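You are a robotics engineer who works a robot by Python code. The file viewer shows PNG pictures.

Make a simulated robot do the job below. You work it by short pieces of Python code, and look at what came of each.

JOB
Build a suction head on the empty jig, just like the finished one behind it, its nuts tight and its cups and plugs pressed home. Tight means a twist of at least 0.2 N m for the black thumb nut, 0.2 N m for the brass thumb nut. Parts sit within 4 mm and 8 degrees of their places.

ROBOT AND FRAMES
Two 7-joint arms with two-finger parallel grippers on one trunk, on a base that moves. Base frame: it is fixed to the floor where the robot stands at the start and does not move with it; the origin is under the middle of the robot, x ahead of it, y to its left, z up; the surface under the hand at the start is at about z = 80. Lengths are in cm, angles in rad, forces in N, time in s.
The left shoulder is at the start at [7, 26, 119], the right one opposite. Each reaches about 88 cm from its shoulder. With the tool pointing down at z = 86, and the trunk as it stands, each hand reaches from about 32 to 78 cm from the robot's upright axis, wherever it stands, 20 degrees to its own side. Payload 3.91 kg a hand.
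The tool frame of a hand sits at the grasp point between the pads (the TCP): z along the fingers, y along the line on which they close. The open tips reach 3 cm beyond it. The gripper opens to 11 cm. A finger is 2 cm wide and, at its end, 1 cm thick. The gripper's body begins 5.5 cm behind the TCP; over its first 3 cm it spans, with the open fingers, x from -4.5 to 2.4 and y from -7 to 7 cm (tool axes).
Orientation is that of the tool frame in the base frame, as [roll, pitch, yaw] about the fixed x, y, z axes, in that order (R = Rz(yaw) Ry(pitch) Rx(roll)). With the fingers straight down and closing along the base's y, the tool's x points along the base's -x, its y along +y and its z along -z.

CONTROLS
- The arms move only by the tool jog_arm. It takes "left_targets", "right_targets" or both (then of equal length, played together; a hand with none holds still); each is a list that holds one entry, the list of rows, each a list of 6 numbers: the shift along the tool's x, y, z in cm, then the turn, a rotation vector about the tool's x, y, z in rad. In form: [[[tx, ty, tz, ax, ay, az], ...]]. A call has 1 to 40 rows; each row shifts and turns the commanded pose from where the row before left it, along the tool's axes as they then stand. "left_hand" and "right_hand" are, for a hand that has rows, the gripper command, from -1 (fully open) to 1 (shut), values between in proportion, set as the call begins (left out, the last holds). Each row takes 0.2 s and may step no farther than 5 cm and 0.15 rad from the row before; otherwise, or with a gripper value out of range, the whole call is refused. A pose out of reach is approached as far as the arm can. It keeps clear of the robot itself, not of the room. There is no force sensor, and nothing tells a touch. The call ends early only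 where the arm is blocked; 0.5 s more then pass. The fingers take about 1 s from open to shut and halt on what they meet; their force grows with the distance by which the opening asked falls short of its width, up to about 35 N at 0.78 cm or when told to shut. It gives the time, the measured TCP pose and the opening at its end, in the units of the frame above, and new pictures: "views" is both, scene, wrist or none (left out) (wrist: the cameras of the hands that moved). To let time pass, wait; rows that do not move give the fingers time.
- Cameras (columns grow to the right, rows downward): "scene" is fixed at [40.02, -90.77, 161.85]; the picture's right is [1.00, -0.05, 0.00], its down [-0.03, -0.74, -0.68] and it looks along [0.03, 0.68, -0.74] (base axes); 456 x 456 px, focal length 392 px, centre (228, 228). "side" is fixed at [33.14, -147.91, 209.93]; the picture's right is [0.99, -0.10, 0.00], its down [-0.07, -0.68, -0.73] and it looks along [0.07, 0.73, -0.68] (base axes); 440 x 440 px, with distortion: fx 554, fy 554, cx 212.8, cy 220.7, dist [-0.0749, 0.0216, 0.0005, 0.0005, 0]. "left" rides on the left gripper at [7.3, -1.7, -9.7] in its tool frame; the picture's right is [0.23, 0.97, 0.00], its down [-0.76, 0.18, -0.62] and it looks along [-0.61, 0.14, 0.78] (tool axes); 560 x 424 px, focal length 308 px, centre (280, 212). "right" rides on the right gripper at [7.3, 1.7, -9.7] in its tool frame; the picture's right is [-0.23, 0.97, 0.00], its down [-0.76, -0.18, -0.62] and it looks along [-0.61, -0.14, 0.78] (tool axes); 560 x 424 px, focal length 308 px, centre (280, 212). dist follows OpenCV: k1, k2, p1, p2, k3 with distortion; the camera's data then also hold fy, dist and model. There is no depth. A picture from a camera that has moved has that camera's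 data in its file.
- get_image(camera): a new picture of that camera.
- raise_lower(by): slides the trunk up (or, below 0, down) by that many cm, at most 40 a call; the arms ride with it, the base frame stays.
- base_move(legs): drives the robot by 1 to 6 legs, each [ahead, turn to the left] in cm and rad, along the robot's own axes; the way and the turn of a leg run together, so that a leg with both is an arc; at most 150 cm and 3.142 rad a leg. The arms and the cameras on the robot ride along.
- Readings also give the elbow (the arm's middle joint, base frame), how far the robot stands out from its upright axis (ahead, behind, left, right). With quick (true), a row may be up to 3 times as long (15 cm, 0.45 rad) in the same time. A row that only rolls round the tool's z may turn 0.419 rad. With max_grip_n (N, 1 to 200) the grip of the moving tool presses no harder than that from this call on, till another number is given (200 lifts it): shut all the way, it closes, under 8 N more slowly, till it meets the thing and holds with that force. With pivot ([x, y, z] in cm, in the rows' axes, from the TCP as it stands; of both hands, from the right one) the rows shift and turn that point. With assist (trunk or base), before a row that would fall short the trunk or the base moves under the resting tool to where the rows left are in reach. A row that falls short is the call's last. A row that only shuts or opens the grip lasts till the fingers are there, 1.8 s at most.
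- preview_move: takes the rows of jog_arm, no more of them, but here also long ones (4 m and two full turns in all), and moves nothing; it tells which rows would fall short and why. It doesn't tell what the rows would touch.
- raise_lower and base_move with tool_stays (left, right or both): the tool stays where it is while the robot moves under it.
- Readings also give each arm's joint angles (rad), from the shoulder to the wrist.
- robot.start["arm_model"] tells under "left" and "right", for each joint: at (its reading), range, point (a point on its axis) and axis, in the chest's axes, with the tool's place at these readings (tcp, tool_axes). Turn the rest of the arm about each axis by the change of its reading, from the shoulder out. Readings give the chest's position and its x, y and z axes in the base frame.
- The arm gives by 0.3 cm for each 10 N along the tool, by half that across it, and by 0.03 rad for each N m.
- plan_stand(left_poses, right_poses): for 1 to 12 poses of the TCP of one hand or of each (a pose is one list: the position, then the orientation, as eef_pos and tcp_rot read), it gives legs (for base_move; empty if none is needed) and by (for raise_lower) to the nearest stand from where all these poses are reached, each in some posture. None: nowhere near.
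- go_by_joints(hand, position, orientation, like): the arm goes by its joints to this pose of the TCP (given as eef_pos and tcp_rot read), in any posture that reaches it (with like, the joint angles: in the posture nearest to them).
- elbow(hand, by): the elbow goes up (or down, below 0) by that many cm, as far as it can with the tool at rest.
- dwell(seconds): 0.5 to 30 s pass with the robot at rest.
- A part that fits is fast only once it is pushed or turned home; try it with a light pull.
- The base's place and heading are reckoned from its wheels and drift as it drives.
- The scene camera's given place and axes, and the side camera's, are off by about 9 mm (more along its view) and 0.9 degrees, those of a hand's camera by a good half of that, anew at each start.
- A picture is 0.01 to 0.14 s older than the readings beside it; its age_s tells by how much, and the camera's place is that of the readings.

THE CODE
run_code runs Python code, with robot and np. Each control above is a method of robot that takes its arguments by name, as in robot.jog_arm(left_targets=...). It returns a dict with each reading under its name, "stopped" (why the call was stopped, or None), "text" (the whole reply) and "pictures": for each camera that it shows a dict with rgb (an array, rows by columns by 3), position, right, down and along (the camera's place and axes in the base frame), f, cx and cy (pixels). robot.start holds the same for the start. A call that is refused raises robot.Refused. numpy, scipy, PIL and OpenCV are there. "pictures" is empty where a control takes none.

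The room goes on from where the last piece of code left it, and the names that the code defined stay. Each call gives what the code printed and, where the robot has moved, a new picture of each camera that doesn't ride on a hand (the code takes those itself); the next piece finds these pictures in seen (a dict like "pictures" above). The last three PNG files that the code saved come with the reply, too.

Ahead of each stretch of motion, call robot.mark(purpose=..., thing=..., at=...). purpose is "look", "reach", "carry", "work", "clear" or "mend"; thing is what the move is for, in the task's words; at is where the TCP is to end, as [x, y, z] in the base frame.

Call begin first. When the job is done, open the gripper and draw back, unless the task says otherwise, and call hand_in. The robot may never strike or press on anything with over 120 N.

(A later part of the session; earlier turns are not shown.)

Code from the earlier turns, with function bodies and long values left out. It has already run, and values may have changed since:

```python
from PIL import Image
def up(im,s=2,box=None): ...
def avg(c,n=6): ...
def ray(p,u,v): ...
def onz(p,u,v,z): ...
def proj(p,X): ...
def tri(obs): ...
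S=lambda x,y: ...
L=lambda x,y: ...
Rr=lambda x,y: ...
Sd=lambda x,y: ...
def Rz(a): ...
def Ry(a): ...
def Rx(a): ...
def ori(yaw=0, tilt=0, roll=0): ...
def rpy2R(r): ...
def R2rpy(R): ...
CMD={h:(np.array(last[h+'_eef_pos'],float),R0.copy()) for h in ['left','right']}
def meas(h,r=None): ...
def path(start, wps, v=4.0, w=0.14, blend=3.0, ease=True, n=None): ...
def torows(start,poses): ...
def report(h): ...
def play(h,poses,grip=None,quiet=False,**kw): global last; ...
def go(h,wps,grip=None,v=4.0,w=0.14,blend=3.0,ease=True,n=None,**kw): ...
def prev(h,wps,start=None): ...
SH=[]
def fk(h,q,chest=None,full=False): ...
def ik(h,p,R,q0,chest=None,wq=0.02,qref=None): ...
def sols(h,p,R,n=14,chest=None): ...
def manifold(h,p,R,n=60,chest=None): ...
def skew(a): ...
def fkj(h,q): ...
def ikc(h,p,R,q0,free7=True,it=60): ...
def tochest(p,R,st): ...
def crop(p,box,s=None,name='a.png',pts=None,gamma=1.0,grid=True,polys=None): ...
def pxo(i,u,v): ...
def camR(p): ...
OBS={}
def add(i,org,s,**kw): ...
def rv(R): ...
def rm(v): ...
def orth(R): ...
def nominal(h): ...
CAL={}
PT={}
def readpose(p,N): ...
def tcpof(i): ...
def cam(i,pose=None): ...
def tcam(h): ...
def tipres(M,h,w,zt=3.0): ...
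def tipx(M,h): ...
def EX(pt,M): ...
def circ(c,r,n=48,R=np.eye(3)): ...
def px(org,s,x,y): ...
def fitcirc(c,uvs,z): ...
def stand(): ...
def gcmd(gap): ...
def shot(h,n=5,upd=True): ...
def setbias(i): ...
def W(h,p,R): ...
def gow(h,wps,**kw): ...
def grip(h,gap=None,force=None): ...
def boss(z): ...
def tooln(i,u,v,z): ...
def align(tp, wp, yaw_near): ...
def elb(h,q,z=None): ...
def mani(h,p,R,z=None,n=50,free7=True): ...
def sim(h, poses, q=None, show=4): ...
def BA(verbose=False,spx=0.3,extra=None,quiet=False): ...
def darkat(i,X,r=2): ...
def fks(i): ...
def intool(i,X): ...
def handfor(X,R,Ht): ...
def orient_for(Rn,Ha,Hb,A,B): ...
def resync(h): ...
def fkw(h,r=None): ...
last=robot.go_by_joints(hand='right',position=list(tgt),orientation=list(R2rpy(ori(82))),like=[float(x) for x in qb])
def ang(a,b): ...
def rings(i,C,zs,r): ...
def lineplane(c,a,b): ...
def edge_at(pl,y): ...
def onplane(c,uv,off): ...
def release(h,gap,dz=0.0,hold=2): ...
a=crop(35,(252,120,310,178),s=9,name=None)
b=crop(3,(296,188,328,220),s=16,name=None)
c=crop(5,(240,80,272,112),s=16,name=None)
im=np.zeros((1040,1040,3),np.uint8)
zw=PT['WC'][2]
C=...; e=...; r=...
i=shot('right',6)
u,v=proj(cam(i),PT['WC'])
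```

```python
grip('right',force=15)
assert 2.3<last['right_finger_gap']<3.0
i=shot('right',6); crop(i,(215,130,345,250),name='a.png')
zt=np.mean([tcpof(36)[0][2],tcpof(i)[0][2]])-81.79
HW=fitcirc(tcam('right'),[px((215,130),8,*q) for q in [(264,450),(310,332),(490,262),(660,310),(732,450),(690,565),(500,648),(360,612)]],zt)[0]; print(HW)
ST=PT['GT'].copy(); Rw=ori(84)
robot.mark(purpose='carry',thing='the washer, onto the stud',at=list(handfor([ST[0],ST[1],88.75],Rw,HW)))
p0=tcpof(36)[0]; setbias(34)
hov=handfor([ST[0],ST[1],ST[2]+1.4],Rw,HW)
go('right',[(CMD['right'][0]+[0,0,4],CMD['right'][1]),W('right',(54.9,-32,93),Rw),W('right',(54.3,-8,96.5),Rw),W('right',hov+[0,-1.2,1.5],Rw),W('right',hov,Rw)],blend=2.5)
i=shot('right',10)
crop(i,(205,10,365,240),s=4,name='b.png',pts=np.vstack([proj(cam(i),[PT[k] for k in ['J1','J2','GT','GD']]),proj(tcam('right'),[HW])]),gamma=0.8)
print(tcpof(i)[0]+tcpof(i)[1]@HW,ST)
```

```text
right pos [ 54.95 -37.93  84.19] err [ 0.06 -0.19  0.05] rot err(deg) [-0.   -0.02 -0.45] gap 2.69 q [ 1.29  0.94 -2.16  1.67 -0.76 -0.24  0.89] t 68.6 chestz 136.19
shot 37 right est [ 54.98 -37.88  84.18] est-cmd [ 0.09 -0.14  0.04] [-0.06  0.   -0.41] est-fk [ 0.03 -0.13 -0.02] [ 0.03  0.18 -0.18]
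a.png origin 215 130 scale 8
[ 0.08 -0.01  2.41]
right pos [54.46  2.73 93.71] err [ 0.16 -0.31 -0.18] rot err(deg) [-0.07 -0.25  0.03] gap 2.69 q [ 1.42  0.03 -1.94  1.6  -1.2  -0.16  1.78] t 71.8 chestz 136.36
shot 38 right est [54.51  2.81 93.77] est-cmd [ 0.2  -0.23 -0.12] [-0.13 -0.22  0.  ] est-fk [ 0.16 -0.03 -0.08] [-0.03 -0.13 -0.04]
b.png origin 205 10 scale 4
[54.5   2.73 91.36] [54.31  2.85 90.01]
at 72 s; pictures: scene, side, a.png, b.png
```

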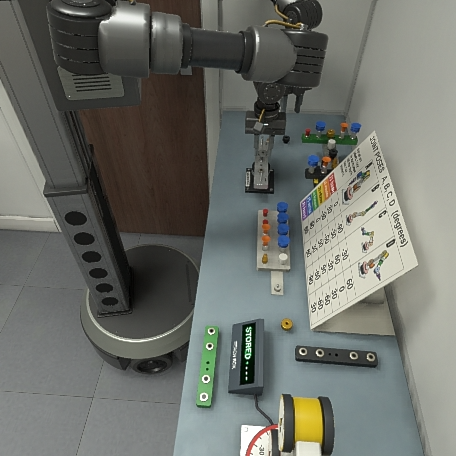

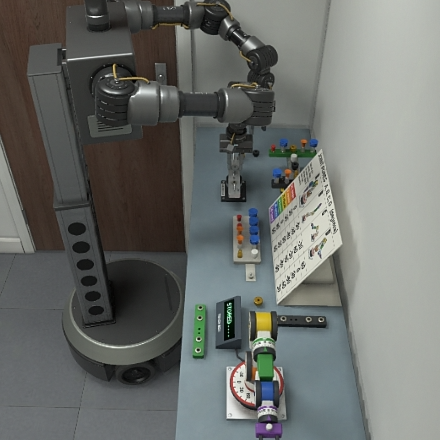

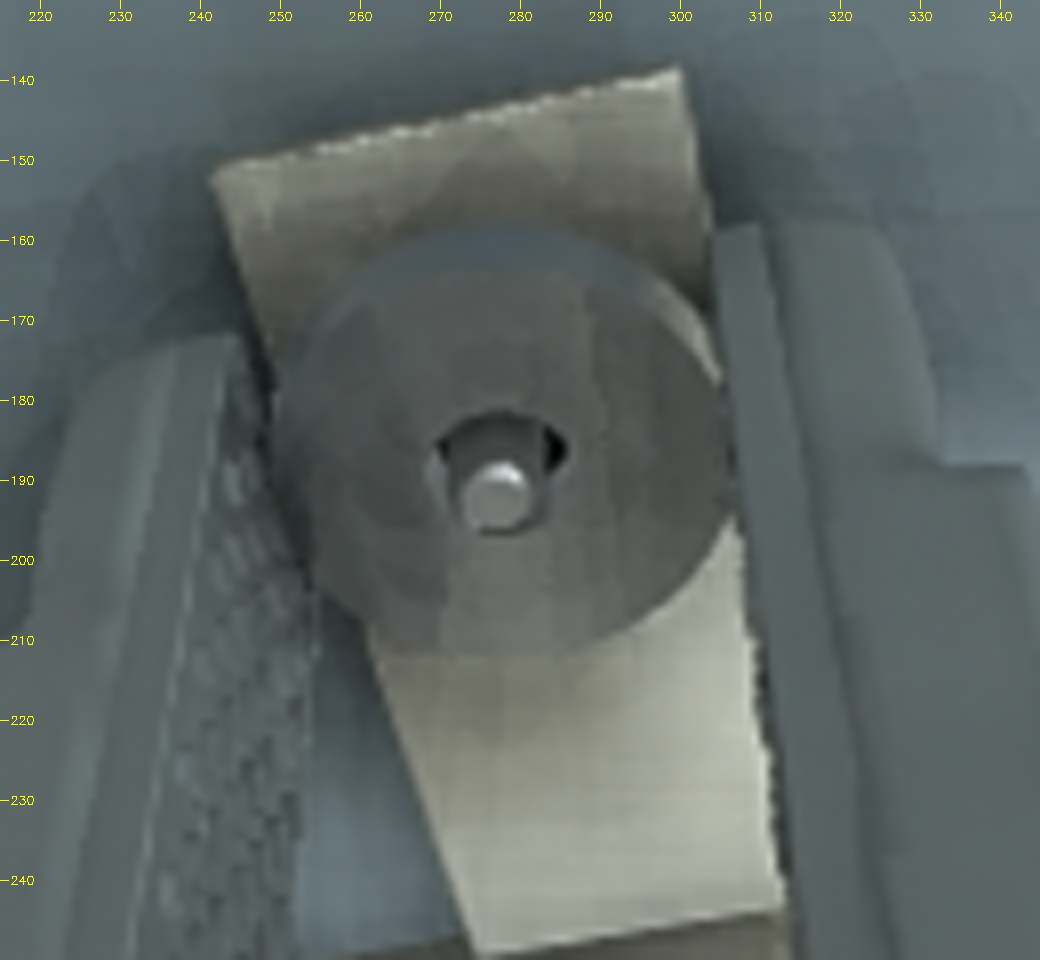

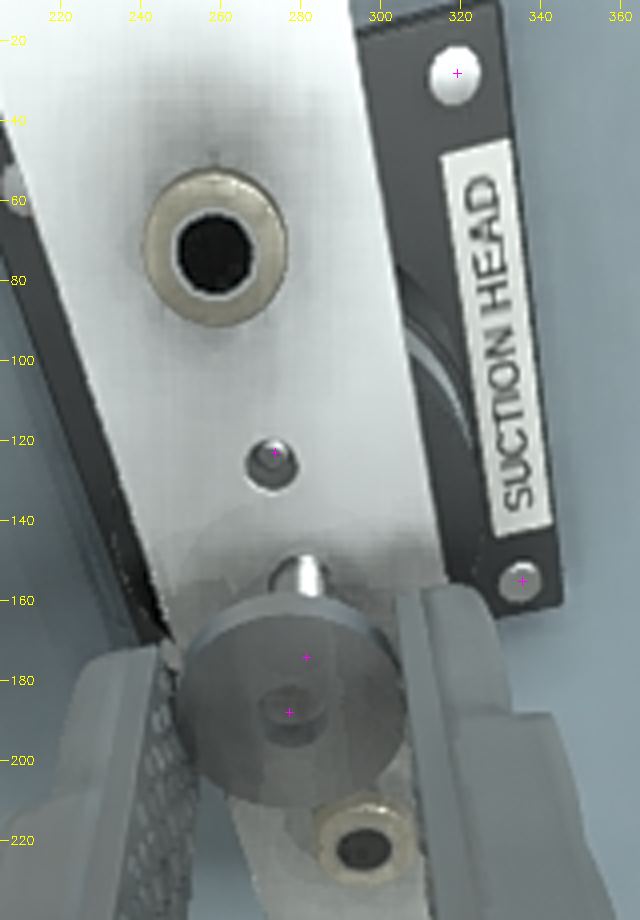

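```python
add(38,(205,10),4,J1=(455,75),J2=(520,582),A2=(215,253),A1=(364,849),GD=(274,456))
BA(['A1','A2','GT'],quiet=True); setbias(38)
HW=tooln(38,277.8,188.8,zt); ST=PT['GT'].copy()
print(HW,tcpof(38)[0]+tcpof(38)[1]@HW)
gow('right',[(handfor([ST[0],ST[1],ST[2]+0.85],Rw,HW),Rw),(handfor([ST[0],ST[1],88.85],Rw,HW),Rw)],v=0.6,blend=0.15)
i=shot('right',10)
crop(i,(205,100,365,250),s=6,name='b.png',pts=np.vstack([proj(cam(i),[PT[k] for k in ['J1','J2','GT','GD']]),proj(tcam('right'),[HW])]),gamma=0.8)
print(tcpof(i)[0]+tcpof(i)[1]@HW,ST)
```

```text
rms px 0.14
A1 [54.96  7.92 87.83] +- [0.09 0.35 0.46]
A2 [53.92 -1.57 87.85] +- [0.13 0.19 0.91]
GT [54.31  2.85 90.01] +- [0.02 0.02 0.03]
[0.03 0.01 2.41] [54.47  2.75 91.36]
right pos [54.34  3.02 91.2 ] err [ 0.2  -0.12 -0.18] rot err(deg) [-0.15  0.01  0.03] gap 2.69 q [ 1.37  0.01 -1.97  1.54 -1.17 -0.19  1.74] t 73.5 chestz 136.36
shot 39 right est [54.27  3.04 91.25] est-cmd [ 0.13 -0.1  -0.13] [-0.17  0.03  0.02] est-fk [ 0.11 -0.01 -0.05] [ 0.08 -0.05 -0.08]
b.png origin 205 100 scale 6
[54.26  3.   88.84] [54.31  2.85 90.01]
at 74 s; pictures: scene, side, b.png
```

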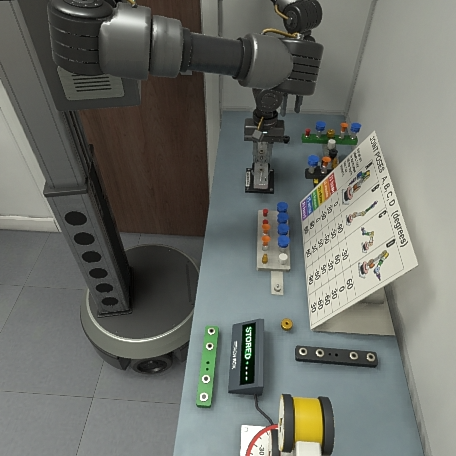

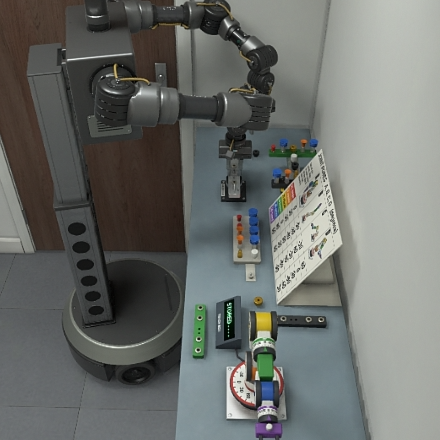

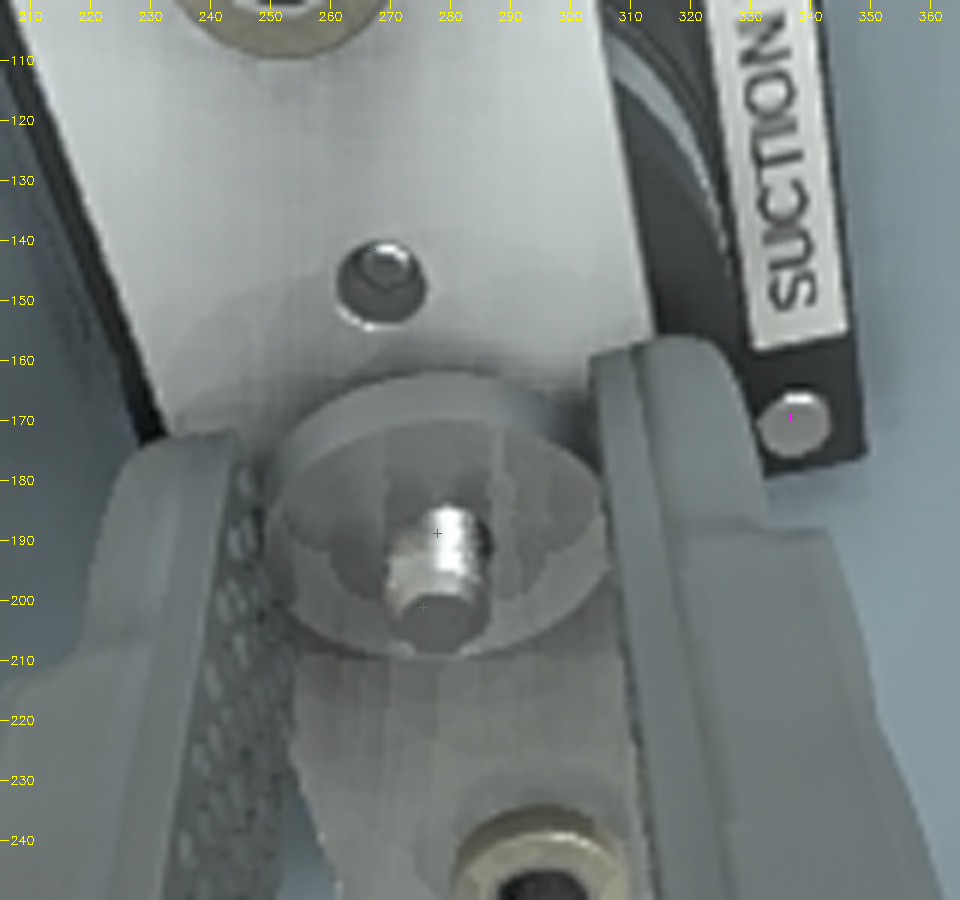

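```python
robot.mark(purpose='clear',thing='the washer on the stud',at=[54.3,2.8,96])
release('right',4.4,0.0,hold=1)
go('right',[(CMD['right'][0]+[0,-1.5,5.5],CMD['right'][1])],v=3)
i=shot('right',10)
crop(i,(225,30,345,270),s=4,name='a.png',pts=proj(cam(i),[PT[k] for k in ['J1','J2','GT','GD']]),gamma=0.8,polys=[proj(cam(i),circ([ST[0],ST[1],88.52],1.39))])
c0=cam(0);c1=cam(1);c3=cam(3);c5=cam(5)
S_=lambda x,y:(c0,180+x/4,90+y/4); D_=lambda x,y:(c1,150+x/3,100+y/3); T_=lambda x,y:(c3,55+x/4,85+y/4); F_=lambda x,y:(c5,x/2,y/2)
print('box front top +y',tri([S_(213,937),T_(668,240),F_(328,20)]),'-y',tri([S_(193,1208),T_(228,292),F_(85,22)]))
print('box ridge +y',tri([S_(316,917),T_(702,476),F_(333,150)]),'-y',tri([S_(305,1186),T_(272,517),F_(100,156)]))
print('sign BR',tri([S_(525,958),T_(781,623),F_(387,283),D_(383,610)]))
print('sign TR',tri([S_(952,700),D_(577,431)]),'TL',tri([S_(778,163),D_(514,149)]),'BL',tri([S_(480,448),D_(358,320),(cam(6),125,69)]))
```

```text
right pos [54.3   1.53 96.77] err [ 0.16 -0.11 -0.11] rot err(deg) [-0.1  -0.11  0.03] gap 4.4 q [ 1.48  0.07 -1.92  1.7  -1.23 -0.14  1.84] t 75.6 chestz 136.15
shot 40 right est [54.3   1.59 96.84] est-cmd [ 0.15 -0.05 -0.04] [-0.1   0.01 -0.03] est-fk [ 0.11 -0.01  0.13] [ 0.1  -0.02 -0.12]
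a.png origin 225 30 scale 4
box front top +y (array([ 43.49, -47.6 ,  81.26]), [0.11, 0.16, 0.09]) -y (array([ 41.9 , -62.54,  81.07]), [0.05, 0.1, 0.08])
box ridge +y (array([ 49.68, -48.4 ,  85.15]), [0.56, 0.27, 0.31]) -y (array([ 48.05, -63.01,  85.21]), [0.77, 0.31, 0.51])
sign BR (array([ 61.25, -49.11,  80.69]), [0.11, 0.22, 0.08, 0.29])
sign TR (array([ 76.06, -50.73, 106.47]), [0.08, 0.08]) TL (array([ 79.9 , -10.21, 106.95]), [0.07, 0.07]) BL (array([65.49, -7.31, 80.73]), [0.21, 0.42, 0.27])
at 76 s; pictures: scene, side, a.png
```

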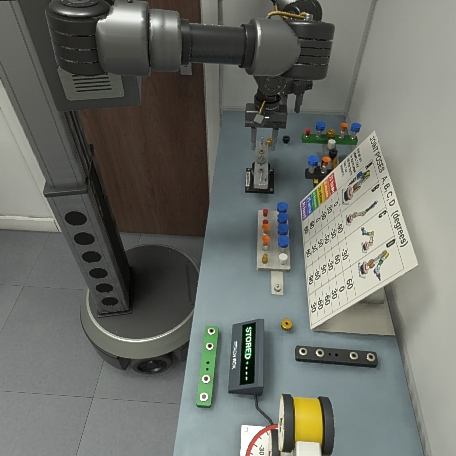

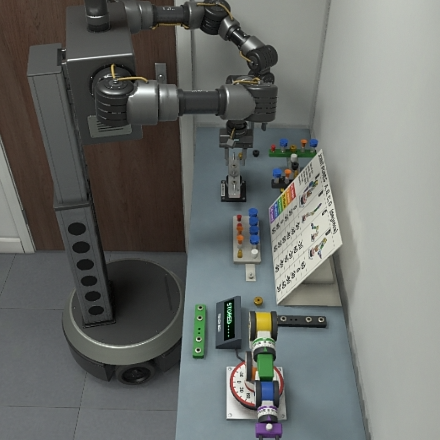

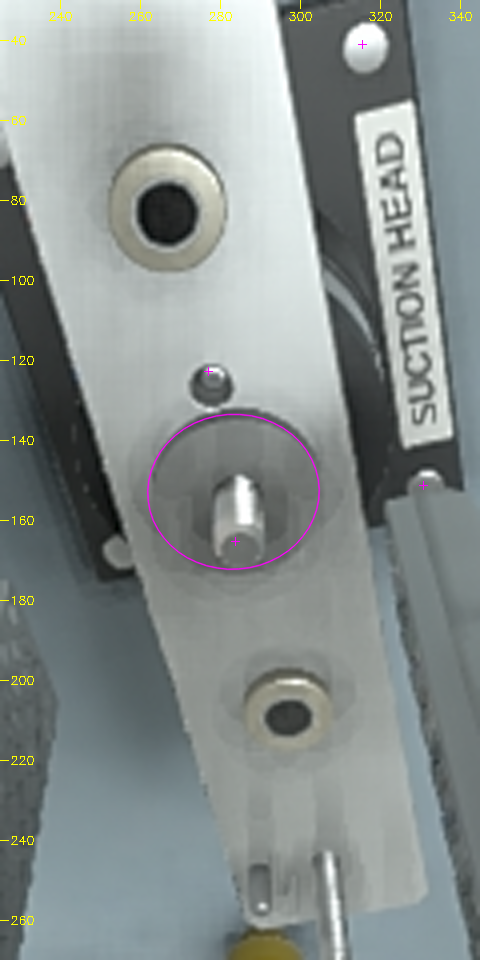

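```python
add(40,(225,30),4,J1=(365,47),A2=(167,213),A1=(288,717),GD=(212,375),GT=(240,548))
setbias(40)
wps=[((51,-12,97),ori(84)),((38.6,-52,96),ori(84)),((37.7,-57.5,91),ori(84))]
q=sim('right',path(CMD['right'],wps))
robot.mark(purpose='reach',thing='the green cross bar',at=[37.8,-56.5,83.1])
gow('right',wps,grip=gcmd(4.4))
print(last['right_elbow'])
i=shot('right',10)
crop(i,(170,0,390,280),gamma=0.9,name='a.png',pts=proj(cam(i),[PT[k] for k in ['G1','G2','G3','G4','GH0','GH1']]))
j=shot('left',6)
crop(j,(270,50,320,105),name='b.png',gamma=0.6)
crop(8,(50,110,150,200),name='c.png',gamma=0.6)
```

```text
0 [53.79  0.12 96.89] q [ 1.48  0.11 -1.92  1.76 -1.23 -0.15  1.85] elbow [ 57.1  -21.61 131.6 ] m 0.23 j5 e 0.00
4 [ 50.28 -14.32  96.94] q [ 1.49  0.48 -1.99  2.14 -1.22 -0.31  1.84] elbow [ 55.61 -35.5  131.95] m 0.25 j5 e 0.00
8 [ 45.65 -29.26  96.57] q [ 1.48  0.95 -2.08  2.33 -1.16 -0.43  1.51] elbow [ 46.49 -50.95 132.35] m 0.19 j4 e 0.00
12 [ 41.02 -44.21  96.19] q [ 1.49  1.49 -2.11  2.24 -1.06 -0.38  0.87] elbow [ 29.18 -61.15 134.09] m 0.28 j4 e 0.00
16 [ 37.86 -56.54  91.87] q [ 1.44  1.68 -2.21  1.9  -0.82 -0.21  0.34] elbow [ 21.76 -62.36 134.55] m 0.36 j3 e 0.00
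17 [ 37.7 -57.5  91. ] q [ 1.42  1.67 -2.24  1.85 -0.78 -0.19  0.31] elbow [ 22.09 -62.34 134.46] m 0.33 j3 e 0.00
elbow y range -62.38815083776212 -21.60882176820084
right pos [ 37.55 -57.65  91.17] err [ 0.   -0.2   0.13] rot err(deg) [ 0.01 -0.03  0.11] gap 4.4 q [ 1.33  1.67 -2.15  1.86 -0.78 -0.19  0.32] t 79.7 chestz 136.06
[22.04, -62.35, 134.66]
shot 41 right est [ 37.6  -57.61  91.18] est-cmd [ 0.06 -0.16  0.13] [-0.04  0.07  0.02] est-fk [ 0.08 -0.07 -0.06] [ 0.13 -0.07 -0.  ]
a.png origin 170 0 scale 3
shot 42 left est [65.16 21.93 95.55] est-cmd [-0.1  -0.07  0.12] [ 0.3  -0.16  0.05] est-fk [ 0.07 -0.14 -0.14] [ 0.03  0.01 -0.08]
b.png origin 270 50 scale 18
c.png origin 50 110 scale 11
at 80 s; pictures: scene, side, a.png, b.png, c.png
```

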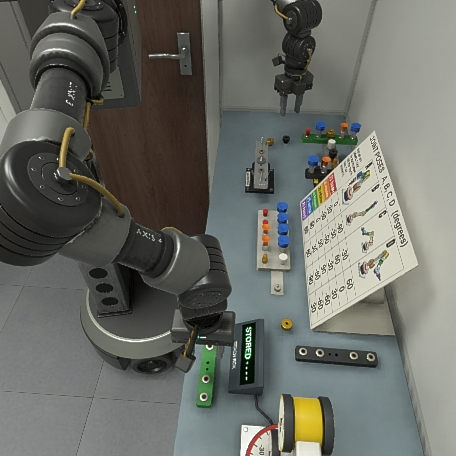

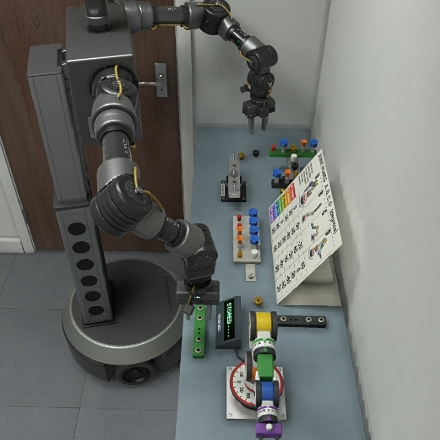

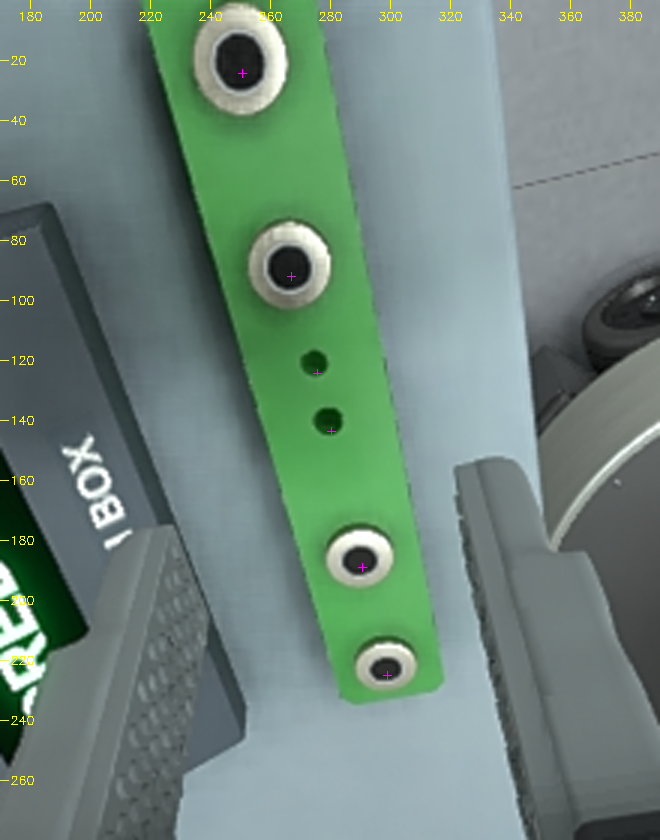

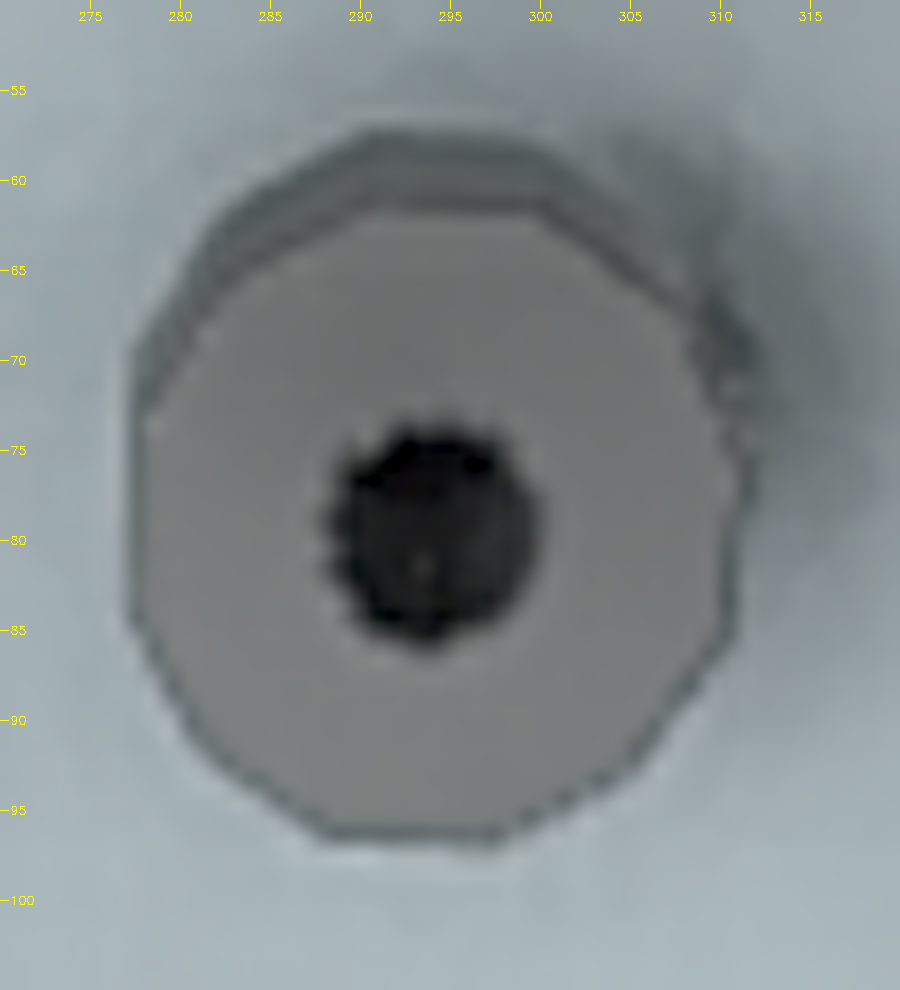

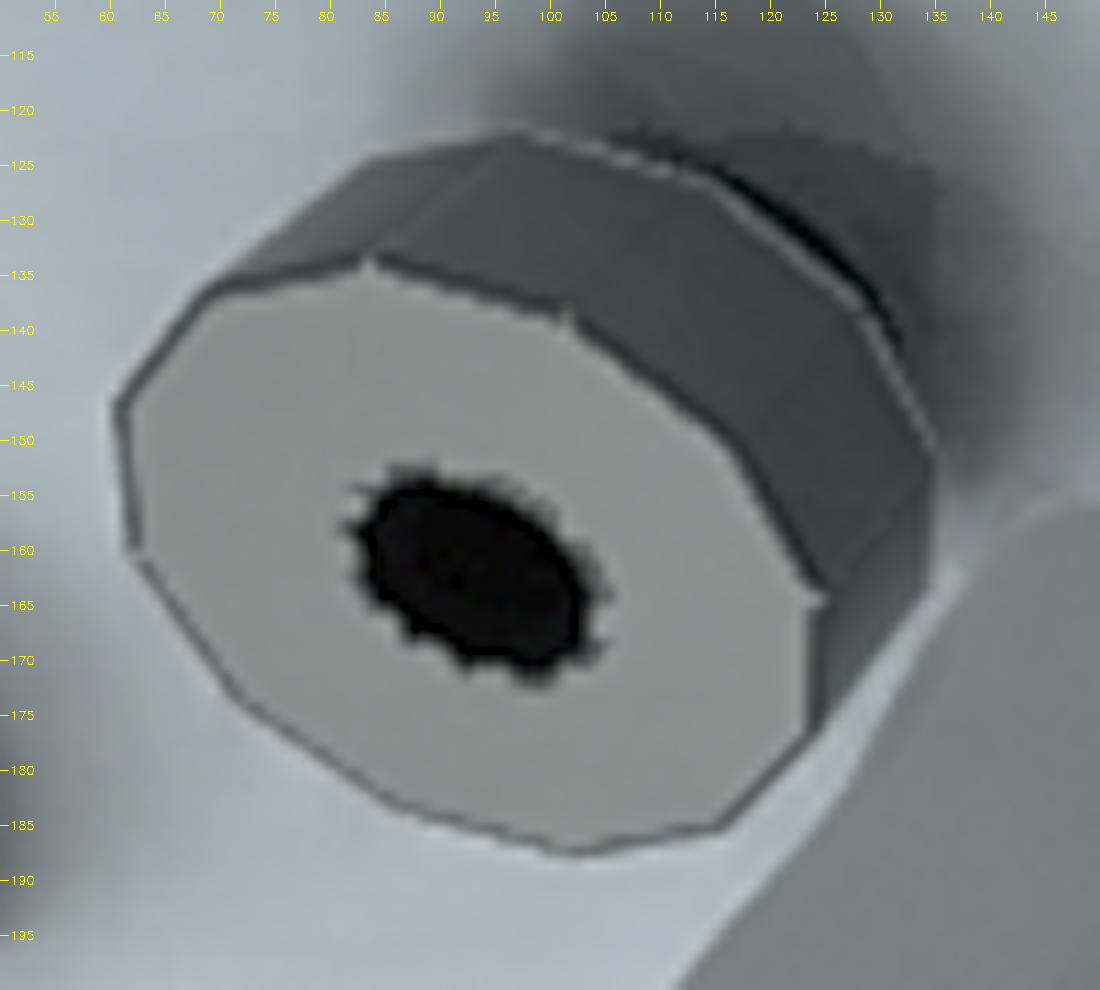

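```python
add(41,(170,0),3,G4=(240,62),G3=(289,267),G2=(359,560),G1=(386,668),GH1=(314,362),GH0=(328,421))
BA(['G1','G2','G3','G4','GH0','GH1','KN','A1','A2'],quiet=True)
def poly12(c,uvs,z,C):
    X=np.array([onz(c,u,v,z) for u,v in uvs])-C; a=np.arctan2(X[:,1],X[:,0]); r=np.hypot(X[:,0],X[:,1])
    return np.degrees(np.angle(np.exp(12j*a).mean()))/12,r.mean(),np.abs(np.exp(12j*a).mean())
V=[(115,405),(210,290),(368,260),(568,318),(725,440),(822,600),(815,735),(720,832),(575,856),(400,808),(240,705),(133,555)]
print(poly12(cam(8),[px((50,110),11,*q) for q in V],PT['KN'][2],PT['KN']))
X=onz(cam(8),*px((50,110),11,368,260),PT['KN'][2])
for dz in [1.0,1.1,1.2,1.3,1.4]: print(dz,(proj(cam(8),X-[0,0,dz])-[50,110])*11)
V=[(372,200),(545,205),(680,305),(752,465),(738,635),(640,768),(495,845),(325,838),(198,750),(132,610),(135,432),(228,285)]
print(poly12(cam(42),[px((270,50),18,*q) for q in V],PT['KN'][2],onz(cam(42),*px((270,50),18,433,533),PT['KN'][2])))
wps=[((65.47,23.64,88),ori(280)),((65.47,23.64,83.7),ori(280)),((65.47,23.4,92),ori(280)),((57,9,98),ori(330)),((54.3,2.85,94),ori(345))]
q=sim('left',path(CMD['left'],wps))
```

```text
rms px 0.17
 big 34 A2 [0.07 0.91]
 big 38 A2 [-0.06  1.18]
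 big 40 A2 [-0.02  0.91]
G1 [ 38.59 -49.5   81.82] +- [0.04 0.05 0.07]
G2 [ 38.19 -53.06  81.81] +- [0.04 0.05 0.07]
G3 [ 37.39 -60.2   81.79] +- [0.05 0.05 0.08]
G4 [ 36.98 -63.77  81.8 ] +- [0.05 0.05 0.09]
GH0 [ 37.77 -56.64  81.44] +- [0.04 0.05 0.08]
GH1 [ 37.62 -58.03  81.4 ] +- [0.04 0.05 0.08]
KN [65.49 23.65 81.92] +- [0.03 0.03 0.04]
A1 [54.94  7.83 87.9 ] +- [0.09 0.34 0.44]
A2 [53.82 -1.71 88.64] +- [0.07 0.12 0.54]
(np.float64(-14.68815072400181), np.float64(1.2807967930103281), np.float64(0.9881409789154577))
1.0 [500.53 149.87]
1.1 [512.9  139.59]
1.2 [525.12 129.44]
1.3 [537.2 119.4]
1.4 [549.13 109.49]
(np.float64(-14.045640928010705), np.float64(1.2773022147053414), np.float64(0.9855737367528142))
0 [65.3  22.32 93.98] q [ 1.44  0.24 -1.94  1.24 -1.15  0.01  1.24] elbow [ 49.94  37.28 130.16] m 0.31 j5 e 0.00
4 [65.47 23.53 87.45] q [ 1.34  0.2  -2.03  1.08 -1.03  0.03  1.01] elbow [ 49.45  35.78 126.17] m 0.44 j5 e 0.00
8 [61.95 17.41 94.5 ] q [ 1.41  0.2  -1.85  1.38 -1.23 -0.1   1.61] elbow [ 50.12  35.92 129.18] m 0.23 j5 e 0.00
12 [56.78  8.38 97.25] q [ 1.38  0.06 -1.72  1.52 -1.4  -0.18  2.41] elbow [ 50.84  30.49 128.34] m 0.07 j5 e 0.00
15 [54.3   2.85 94.  ] q [ 1.29 -0.07 -1.73  1.42 -1.39 -0.26  2.7 ] elbow [ 50.15  25.33 125.23] m 0.07 j5 e 0.00
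elbow y range 25.327128753963088 37.28215123490789
at 80 s; pictures: none, as the robot has not moved
```

```python
setbias(27)
robot.mark(purpose='reach',thing='the black thumb nut',at=[65.49,23.65,83.6])
gow('left',[((65.49,23.65,87.5),ori(300.6)),((65.49,23.65,83.6),ori(300.6))],v=2.5,blend=1.5)
print(last['left_elbow'])
i=shot('left')
crop(i,(215,115,345,245),gamma=0.7,pts=proj(cam(i),[PT['KN']]))
```

```text
left pos [65.54 23.65 83.68] err [-0.06  0.03  0.07] rot err(deg) [0.23 0.27 0.1 ] gap 4.14 q [ 1.24  0.16 -1.96  0.92 -1.03 -0.    1.24] t 81.5 chestz 136.06
[48.59, 34.47, 122.97]
shot 43 left est [65.53 23.65 83.7 ] est-cmd [-0.07  0.04  0.1 ] [0.23 0.26 0.11] est-fk [ 0.08 -0.07 -0.09] [0.09 0.08 0.07]
a.png origin 215 115 scale 7
at 82 s; pictures: scene, side, a.png
```

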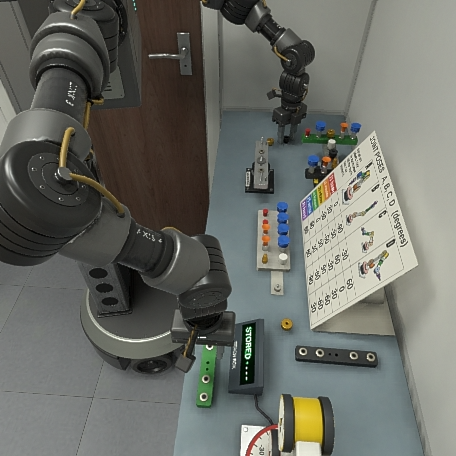

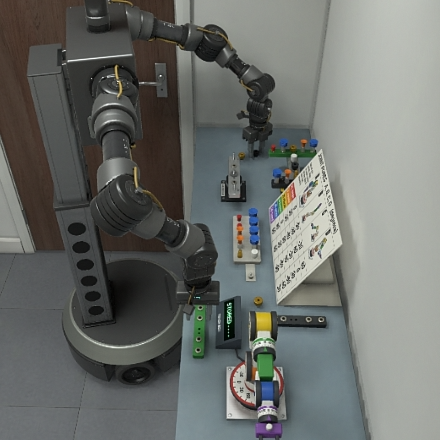

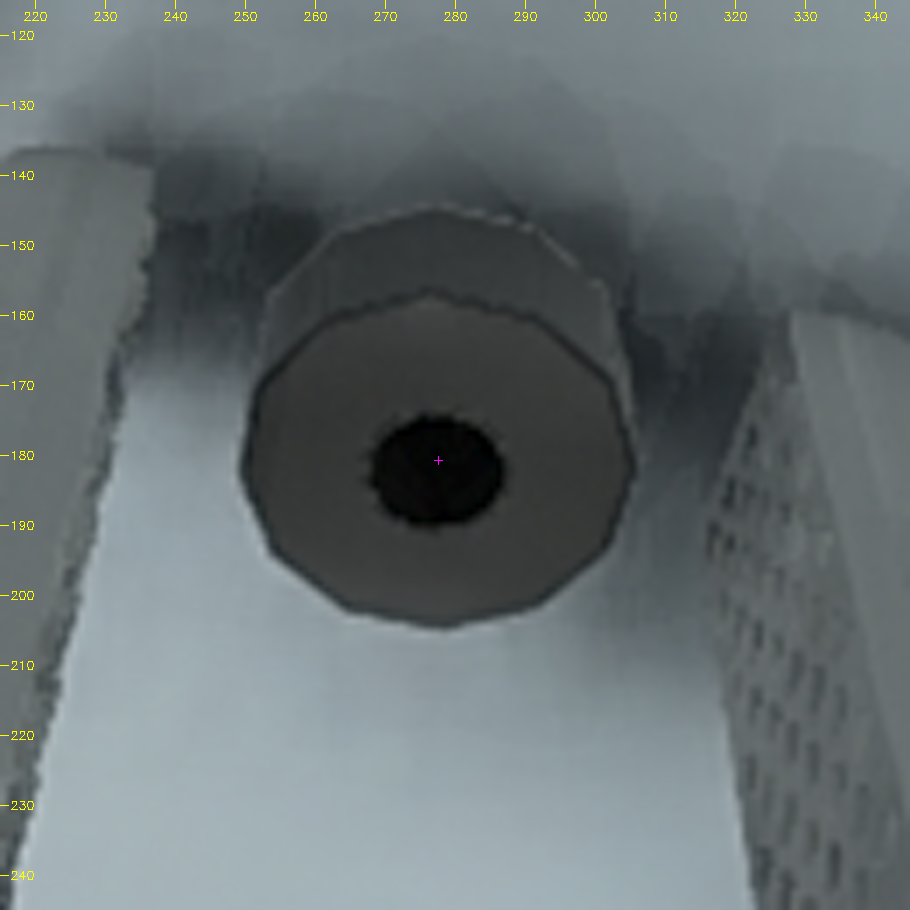

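```python
add(43,(215,115),7,KN=(437,471))
grip('left',force=20)
assert 2.1<last['left_finger_gap']<2.7
i=shot('left'); iN=i
crop(i,(215,115,345,245),gamma=0.7,name='a.png')
del OBS[(34,'A2')],OBS[(38,'A2')],OBS[(40,'A2')]
BA(['KN','GT'],quiet=True); setbias(43)
ST=PT['GT'].copy()
robot.mark(purpose='carry',thing='the black thumb nut, onto the stud',at=[ST[0],ST[1],93.9])
gow('left',[((65.3,23.3,92),ori(302)),((58.5,11,98),ori(328)),((ST[0]+0.3,ST[1]+0.6,96.5),ori(344)),((ST[0],ST[1],94.6),ori(345))],blend=3)
print(last['text'])
i=shot('left')
crop(i,(150,0,420,240),gamma=0.8,name='b.png',pts=proj(cam(i),[PT[k] for k in ['J1','J2','J3','J4','GT','GD']]))
```

```text
left pos [65.62 23.73 83.81] err [0.02 0.11 0.2 ] rot err(deg) [0.33 0.33 0.1 ] gap 2.4 q [ 1.24  0.16 -1.96  0.92 -1.03 -0.01  1.24] t 82.9 chestz 136.06
shot 44 left est [65.56 23.73 83.75] est-cmd [-0.04  0.11  0.14] [0.28 0.3  0.12] est-fk [ 0.15  0.06 -0.08] [0.12 0.09 0.02]
a.png origin 215 115 scale 7
rms px 0.14
KN [65.49 23.65 81.97] +- [0.02 0.02 0.04]
GT [54.32  2.85 90.02] +- [0.02 0.02 0.03]
left pos [54.33  2.85 94.72] err [-0.08  0.07  0.19] rot err(deg) [0.03 0.08 0.07] gap 2.39 q [ 1.39 -0.09 -1.86  1.48 -1.28 -0.16  2.77] t 85.5 chestz 135.78
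time_s: 85.5
left_eef_pos: [54.33, 2.85, 94.72]
left_tcp_rot: [-3.139, 0.004, 2.879]
left_finger_gap: 2.39
left_joint angles: [1.389, -0.091, -1.859, 1.477, -1.281, -0.159, 2.768]
left_elbow: [51.04, 25.05, 128.27]
right_eef_pos: [37.58, -57.68, 91.13]
right_tcp_rot: [-3.141, 0.0, -1.675]
right_finger_gap: 4.4
right_joint angles: [1.337, 1.676, -2.149, 1.862, -0.778, -0.187, 0.314]
right_elbow: [22.02, -62.31, 134.82]
left joints allow a turn about the tool's z of: [6.109, -0.175]
trunk travel left (down, up): [-87.3, 6.7]
robot x, y, heading: [9.73, 0.61, 0.11]
stands out: [50.6, 28.4, 32.3, 70.4]
chest position: [9.78, 0.56, 135.78]
chest axes: [[0.994, 0.1095, -0.0003], [-0.1095, 0.994, 0.0001], [0.0003, -0.0001, 1.0]]
shot 45 left est [54.32  2.8  94.72] est-cmd [-0.09  0.01  0.19] [0.07 0.1  0.09] est-fk [0.03 0.04 0.18] [-0.01  0.07  0.12]
b.png origin 150 0 scale 4
at 86 s; pictures: scene, side, a.png, b.png
```

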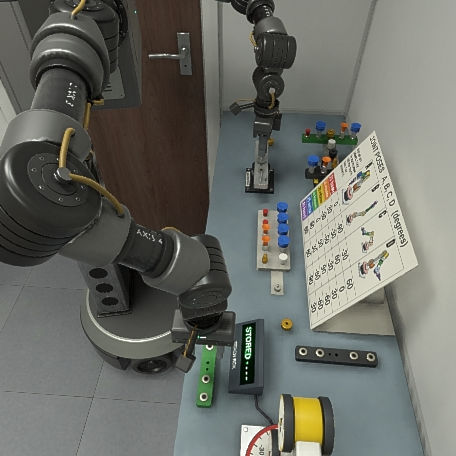

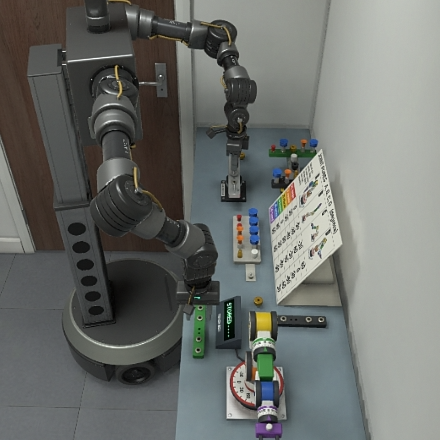

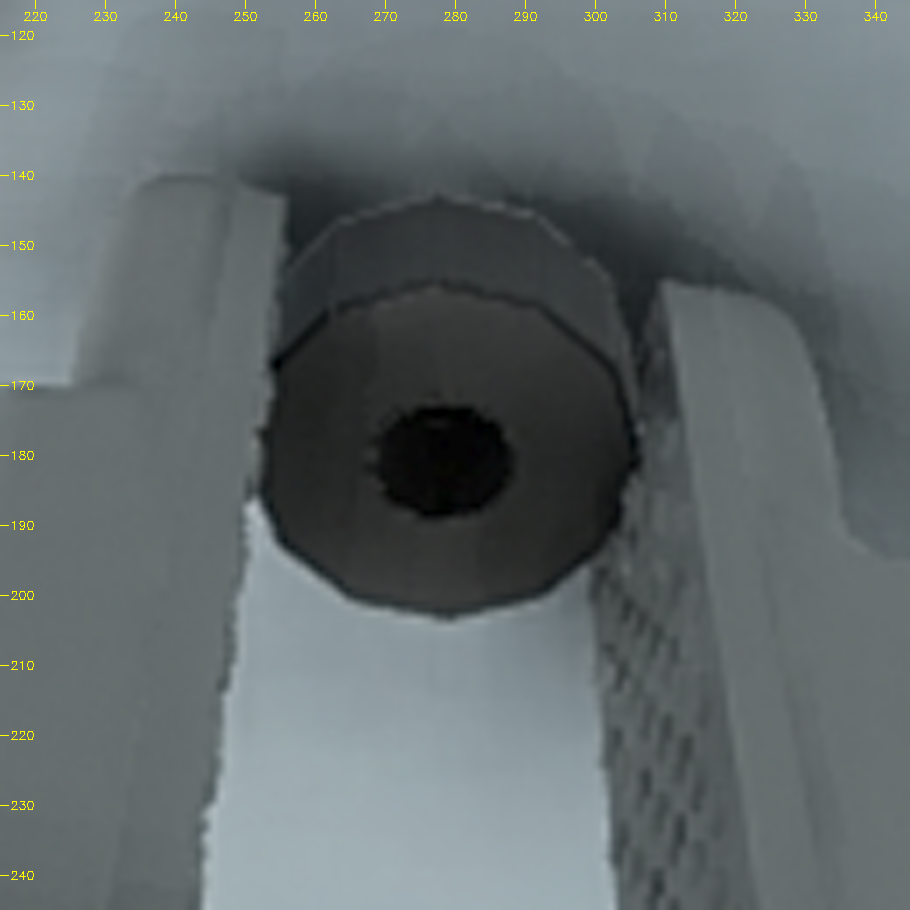

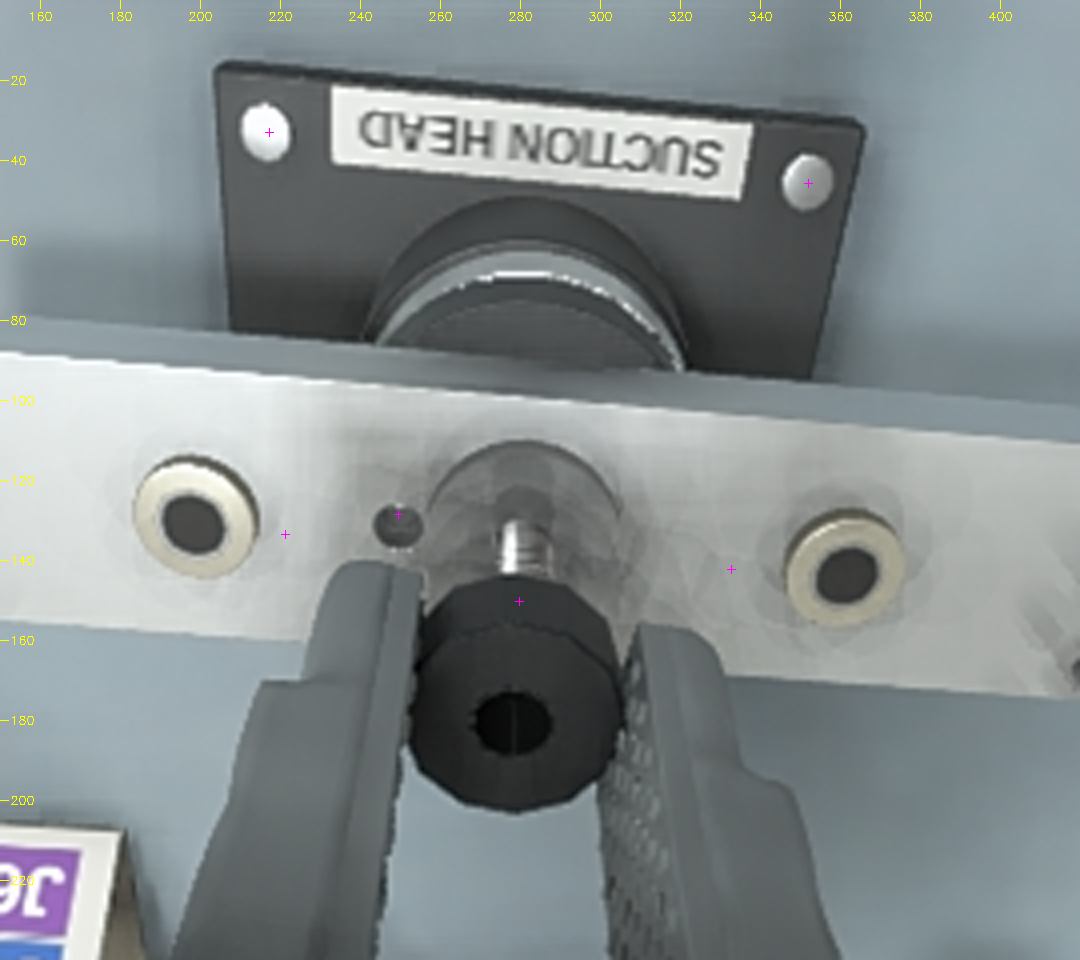

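```python
add(45,(150,0),4,J1=(266,132),J2=(807,182),A2=(194,524),A1=(847,576))
BA(['GT','A1'],quiet=True); setbias(45); ST=PT['GT'].copy()
HN=tooln(45,278.3,180.9,1.78); print(HN,tcpof(45)[0]+tcpof(45)[1]@HN)
R=ori(345)
gow('left',[(handfor([ST[0],ST[1],92.35],R,HN),R),(handfor([ST[0],ST[1],91.65],R,HN),R)],v=0.4,blend=0.1)
i=shot('left')
crop(i,(190,0,380,220),gamma=0.8,name='b.png',pts=proj(cam(i),[PT[k] for k in ['J1','J2','J3','J4','GT','GD']]))
print('nut top',tcpof(i)[0]+tcpof(i)[1]@HN)
r=robot.preview_move(left_targets=[[[0,0,0.02,0,0,0.4]]*14]); print(r['text'])
```

```text
rms px 0.14
GT [54.32  2.85 90.03] +- [0.02 0.02 0.03]
A1 [54.87  7.54 88.34] +- [0.03 0.04 0.06]
[0.01 0.   1.78] [54.32  2.82 92.9 ]
left pos [54.39  2.87 93.37] err [-0.03  0.06  0.09] rot err(deg) [ 0.01 -0.02 -0.02] gap 2.39 q [ 1.37 -0.1  -1.89  1.45 -1.25 -0.16  2.75] t 86.8 chestz 136.05
shot 46 left est [54.43  2.85 93.39] est-cmd [0.02 0.04 0.11] [ 0.02 -0.02 -0.11] est-fk [ 0.15 -0.02  0.04] [-0.03  0.05 -0.08]
b.png origin 190 0 scale 4
nut top [54.43  2.85 91.61]
every row is in reach
at 87 s; pictures: scene, side, b.png
```

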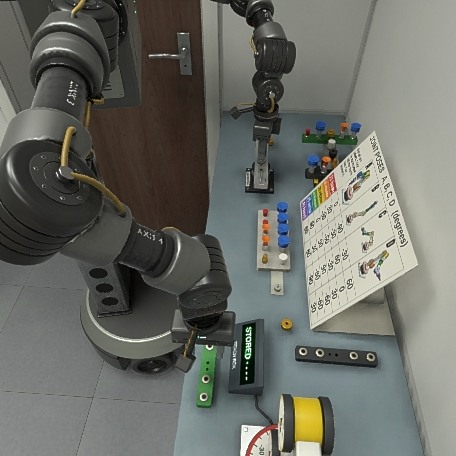

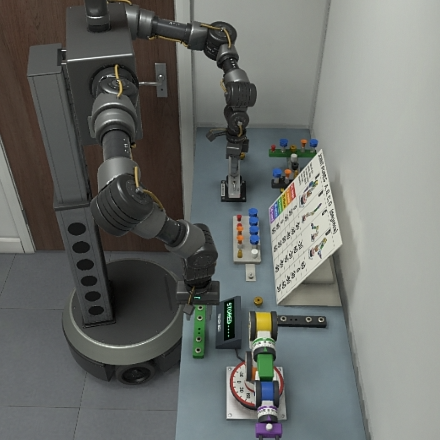

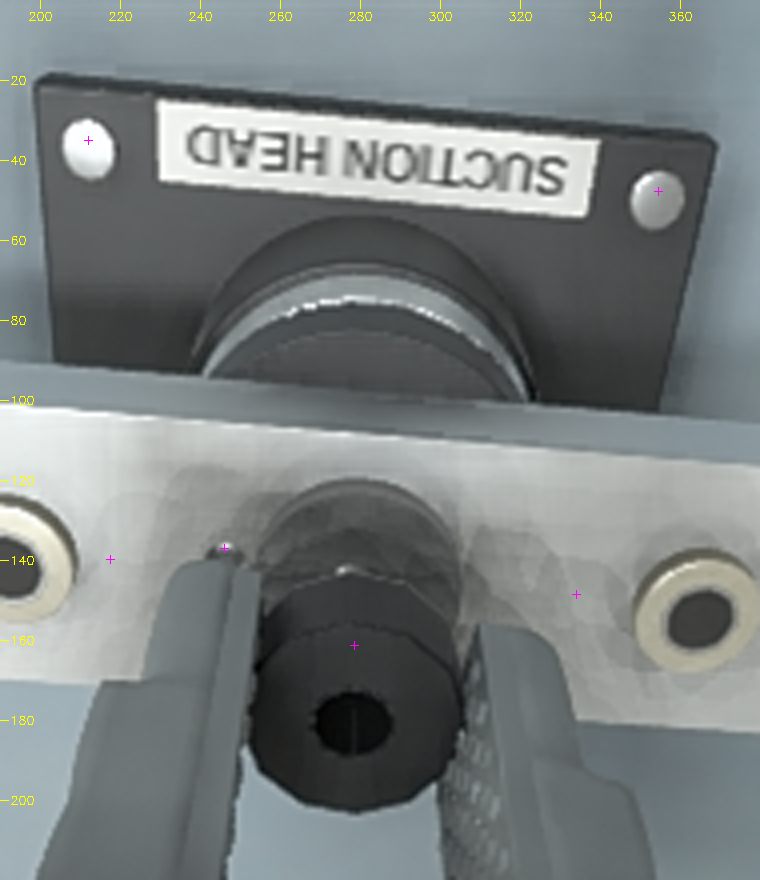

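```python
add(46,(190,0),4,J1=(89,149),J2=(658,200))
p,R=CMD['left']
robot.mark(purpose='work',thing='the black thumb nut: start it on the thread and screw it down',at=[ST[0],ST[1],92.45])
go('left',[(p+[0,0,-0.5],R)],v=0.4)
i=shot('left')
print('nut top',tcpof(i)[0]+tcpof(i)[1]@HN)
crop(i,(190,0,380,220),gamma=0.8,name='b.png',pts=np.vstack([proj(cam(i),[PT[k] for k in ['J1','J2','GD']]),proj(tcam('left'),[HN])]))
```

```text
left pos [54.36  2.8  92.85] err [-0.06 -0.01  0.07] rot err(deg) [-0.1   0.01 -0.02] gap 2.38 q [ 1.36 -0.1  -1.9   1.44 -1.24 -0.17  2.74] t 87.7 chestz 136.05
shot 47 left est [54.35  2.77 92.96] est-cmd [-0.06 -0.03  0.18] [-0.05  0.03 -0.08] est-fk [ 0.05 -0.1   0.1 ] [ 0.03  0.1  -0.1 ]
nut top [54.35  2.78 91.18]
b.png origin 190 0 scale 4
at 88 s; pictures: scene, side, b.png
```

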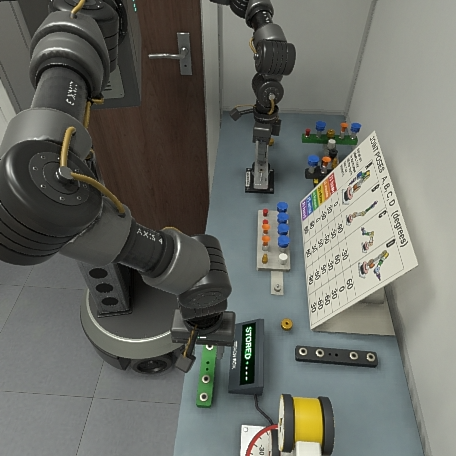

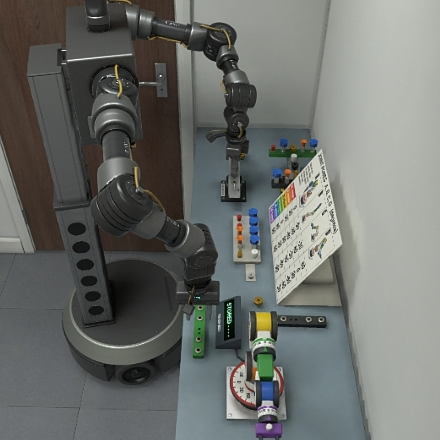

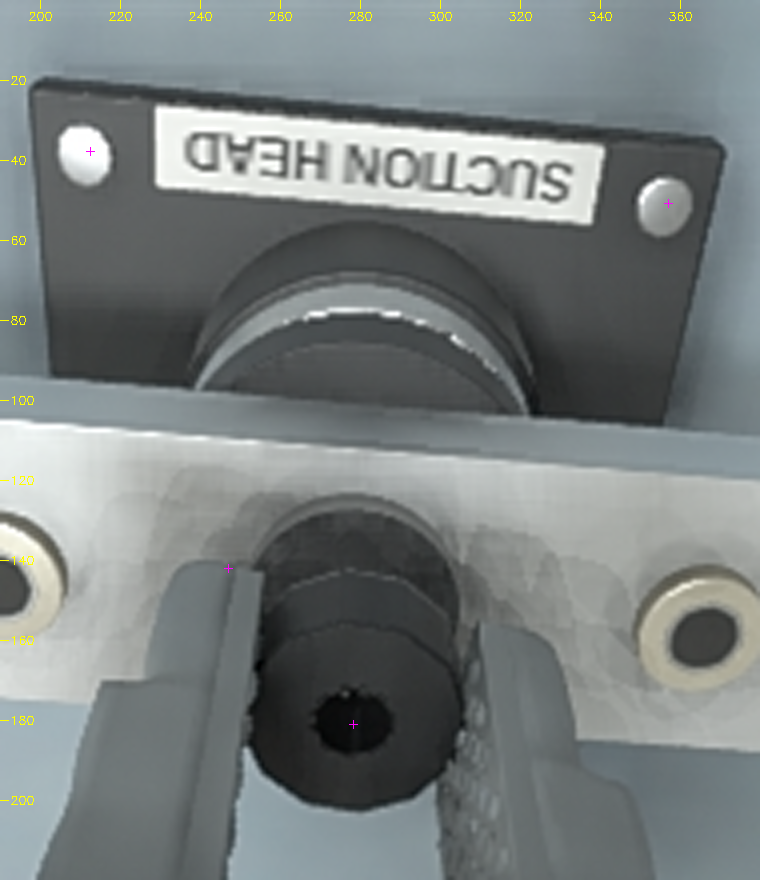

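```python
add(47,(190,0),4,J1=(85,155),J2=(664,207))
p,R=CMD['left']
go('left',[(p+[0,0,-0.4],R)],v=0.4)
i=shot('left')
print('nut top',tcpof(i)[0]+tcpof(i)[1]@HN, SH[i]['q'].tolist())
crop(i,(190,0,380,220),gamma=0.8,name='b.png',pts=np.vstack([proj(cam(i),[PT[k] for k in ['J1','J2','GD']]),proj(tcam('left'),[HN])]))
for k in [45,46,47,i]: print(k,'fk-cmd',fks(k)[0]-SH[k]['cmd'][0],'read-cmd',readpose(SH[k],CAL['Nleft'])[0]-SH[k]['cmd'][0])
```

```text
left pos [54.36  2.79 92.81] err [-0.06 -0.02  0.43] rot err(deg) [-0.09 -0.17 -0.25] gap 2.36 q [ 1.36 -0.1  -1.9   1.44 -1.24 -0.17  2.74] t 88.5 chestz 136.22
shot 48 left est [54.44  2.78 92.86] est-cmd [ 0.03 -0.03  0.49] [-0.05 -0.16 -0.17] est-fk [ 0.09 -0.08 -0.08] [-0.01 -0.01 -0.06]
nut top [54.45  2.78 91.08] [1.363, -0.099, -1.899, 1.436, -1.237, -0.168, 2.737]
b.png origin 190 0 scale 4
45 fk-cmd [-0.12 -0.03  0.02] read-cmd [-0.09  0.02  0.19]
46 fk-cmd [-0.13  0.06  0.07] read-cmd [0.02 0.04 0.11]
47 fk-cmd [-0.11  0.07  0.08] read-cmd [-0.06 -0.03  0.18]
48 fk-cmd [-0.06  0.06  0.57] read-cmd [ 0.03 -0.03  0.49]
at 89 s; pictures: scene, side, b.png
```

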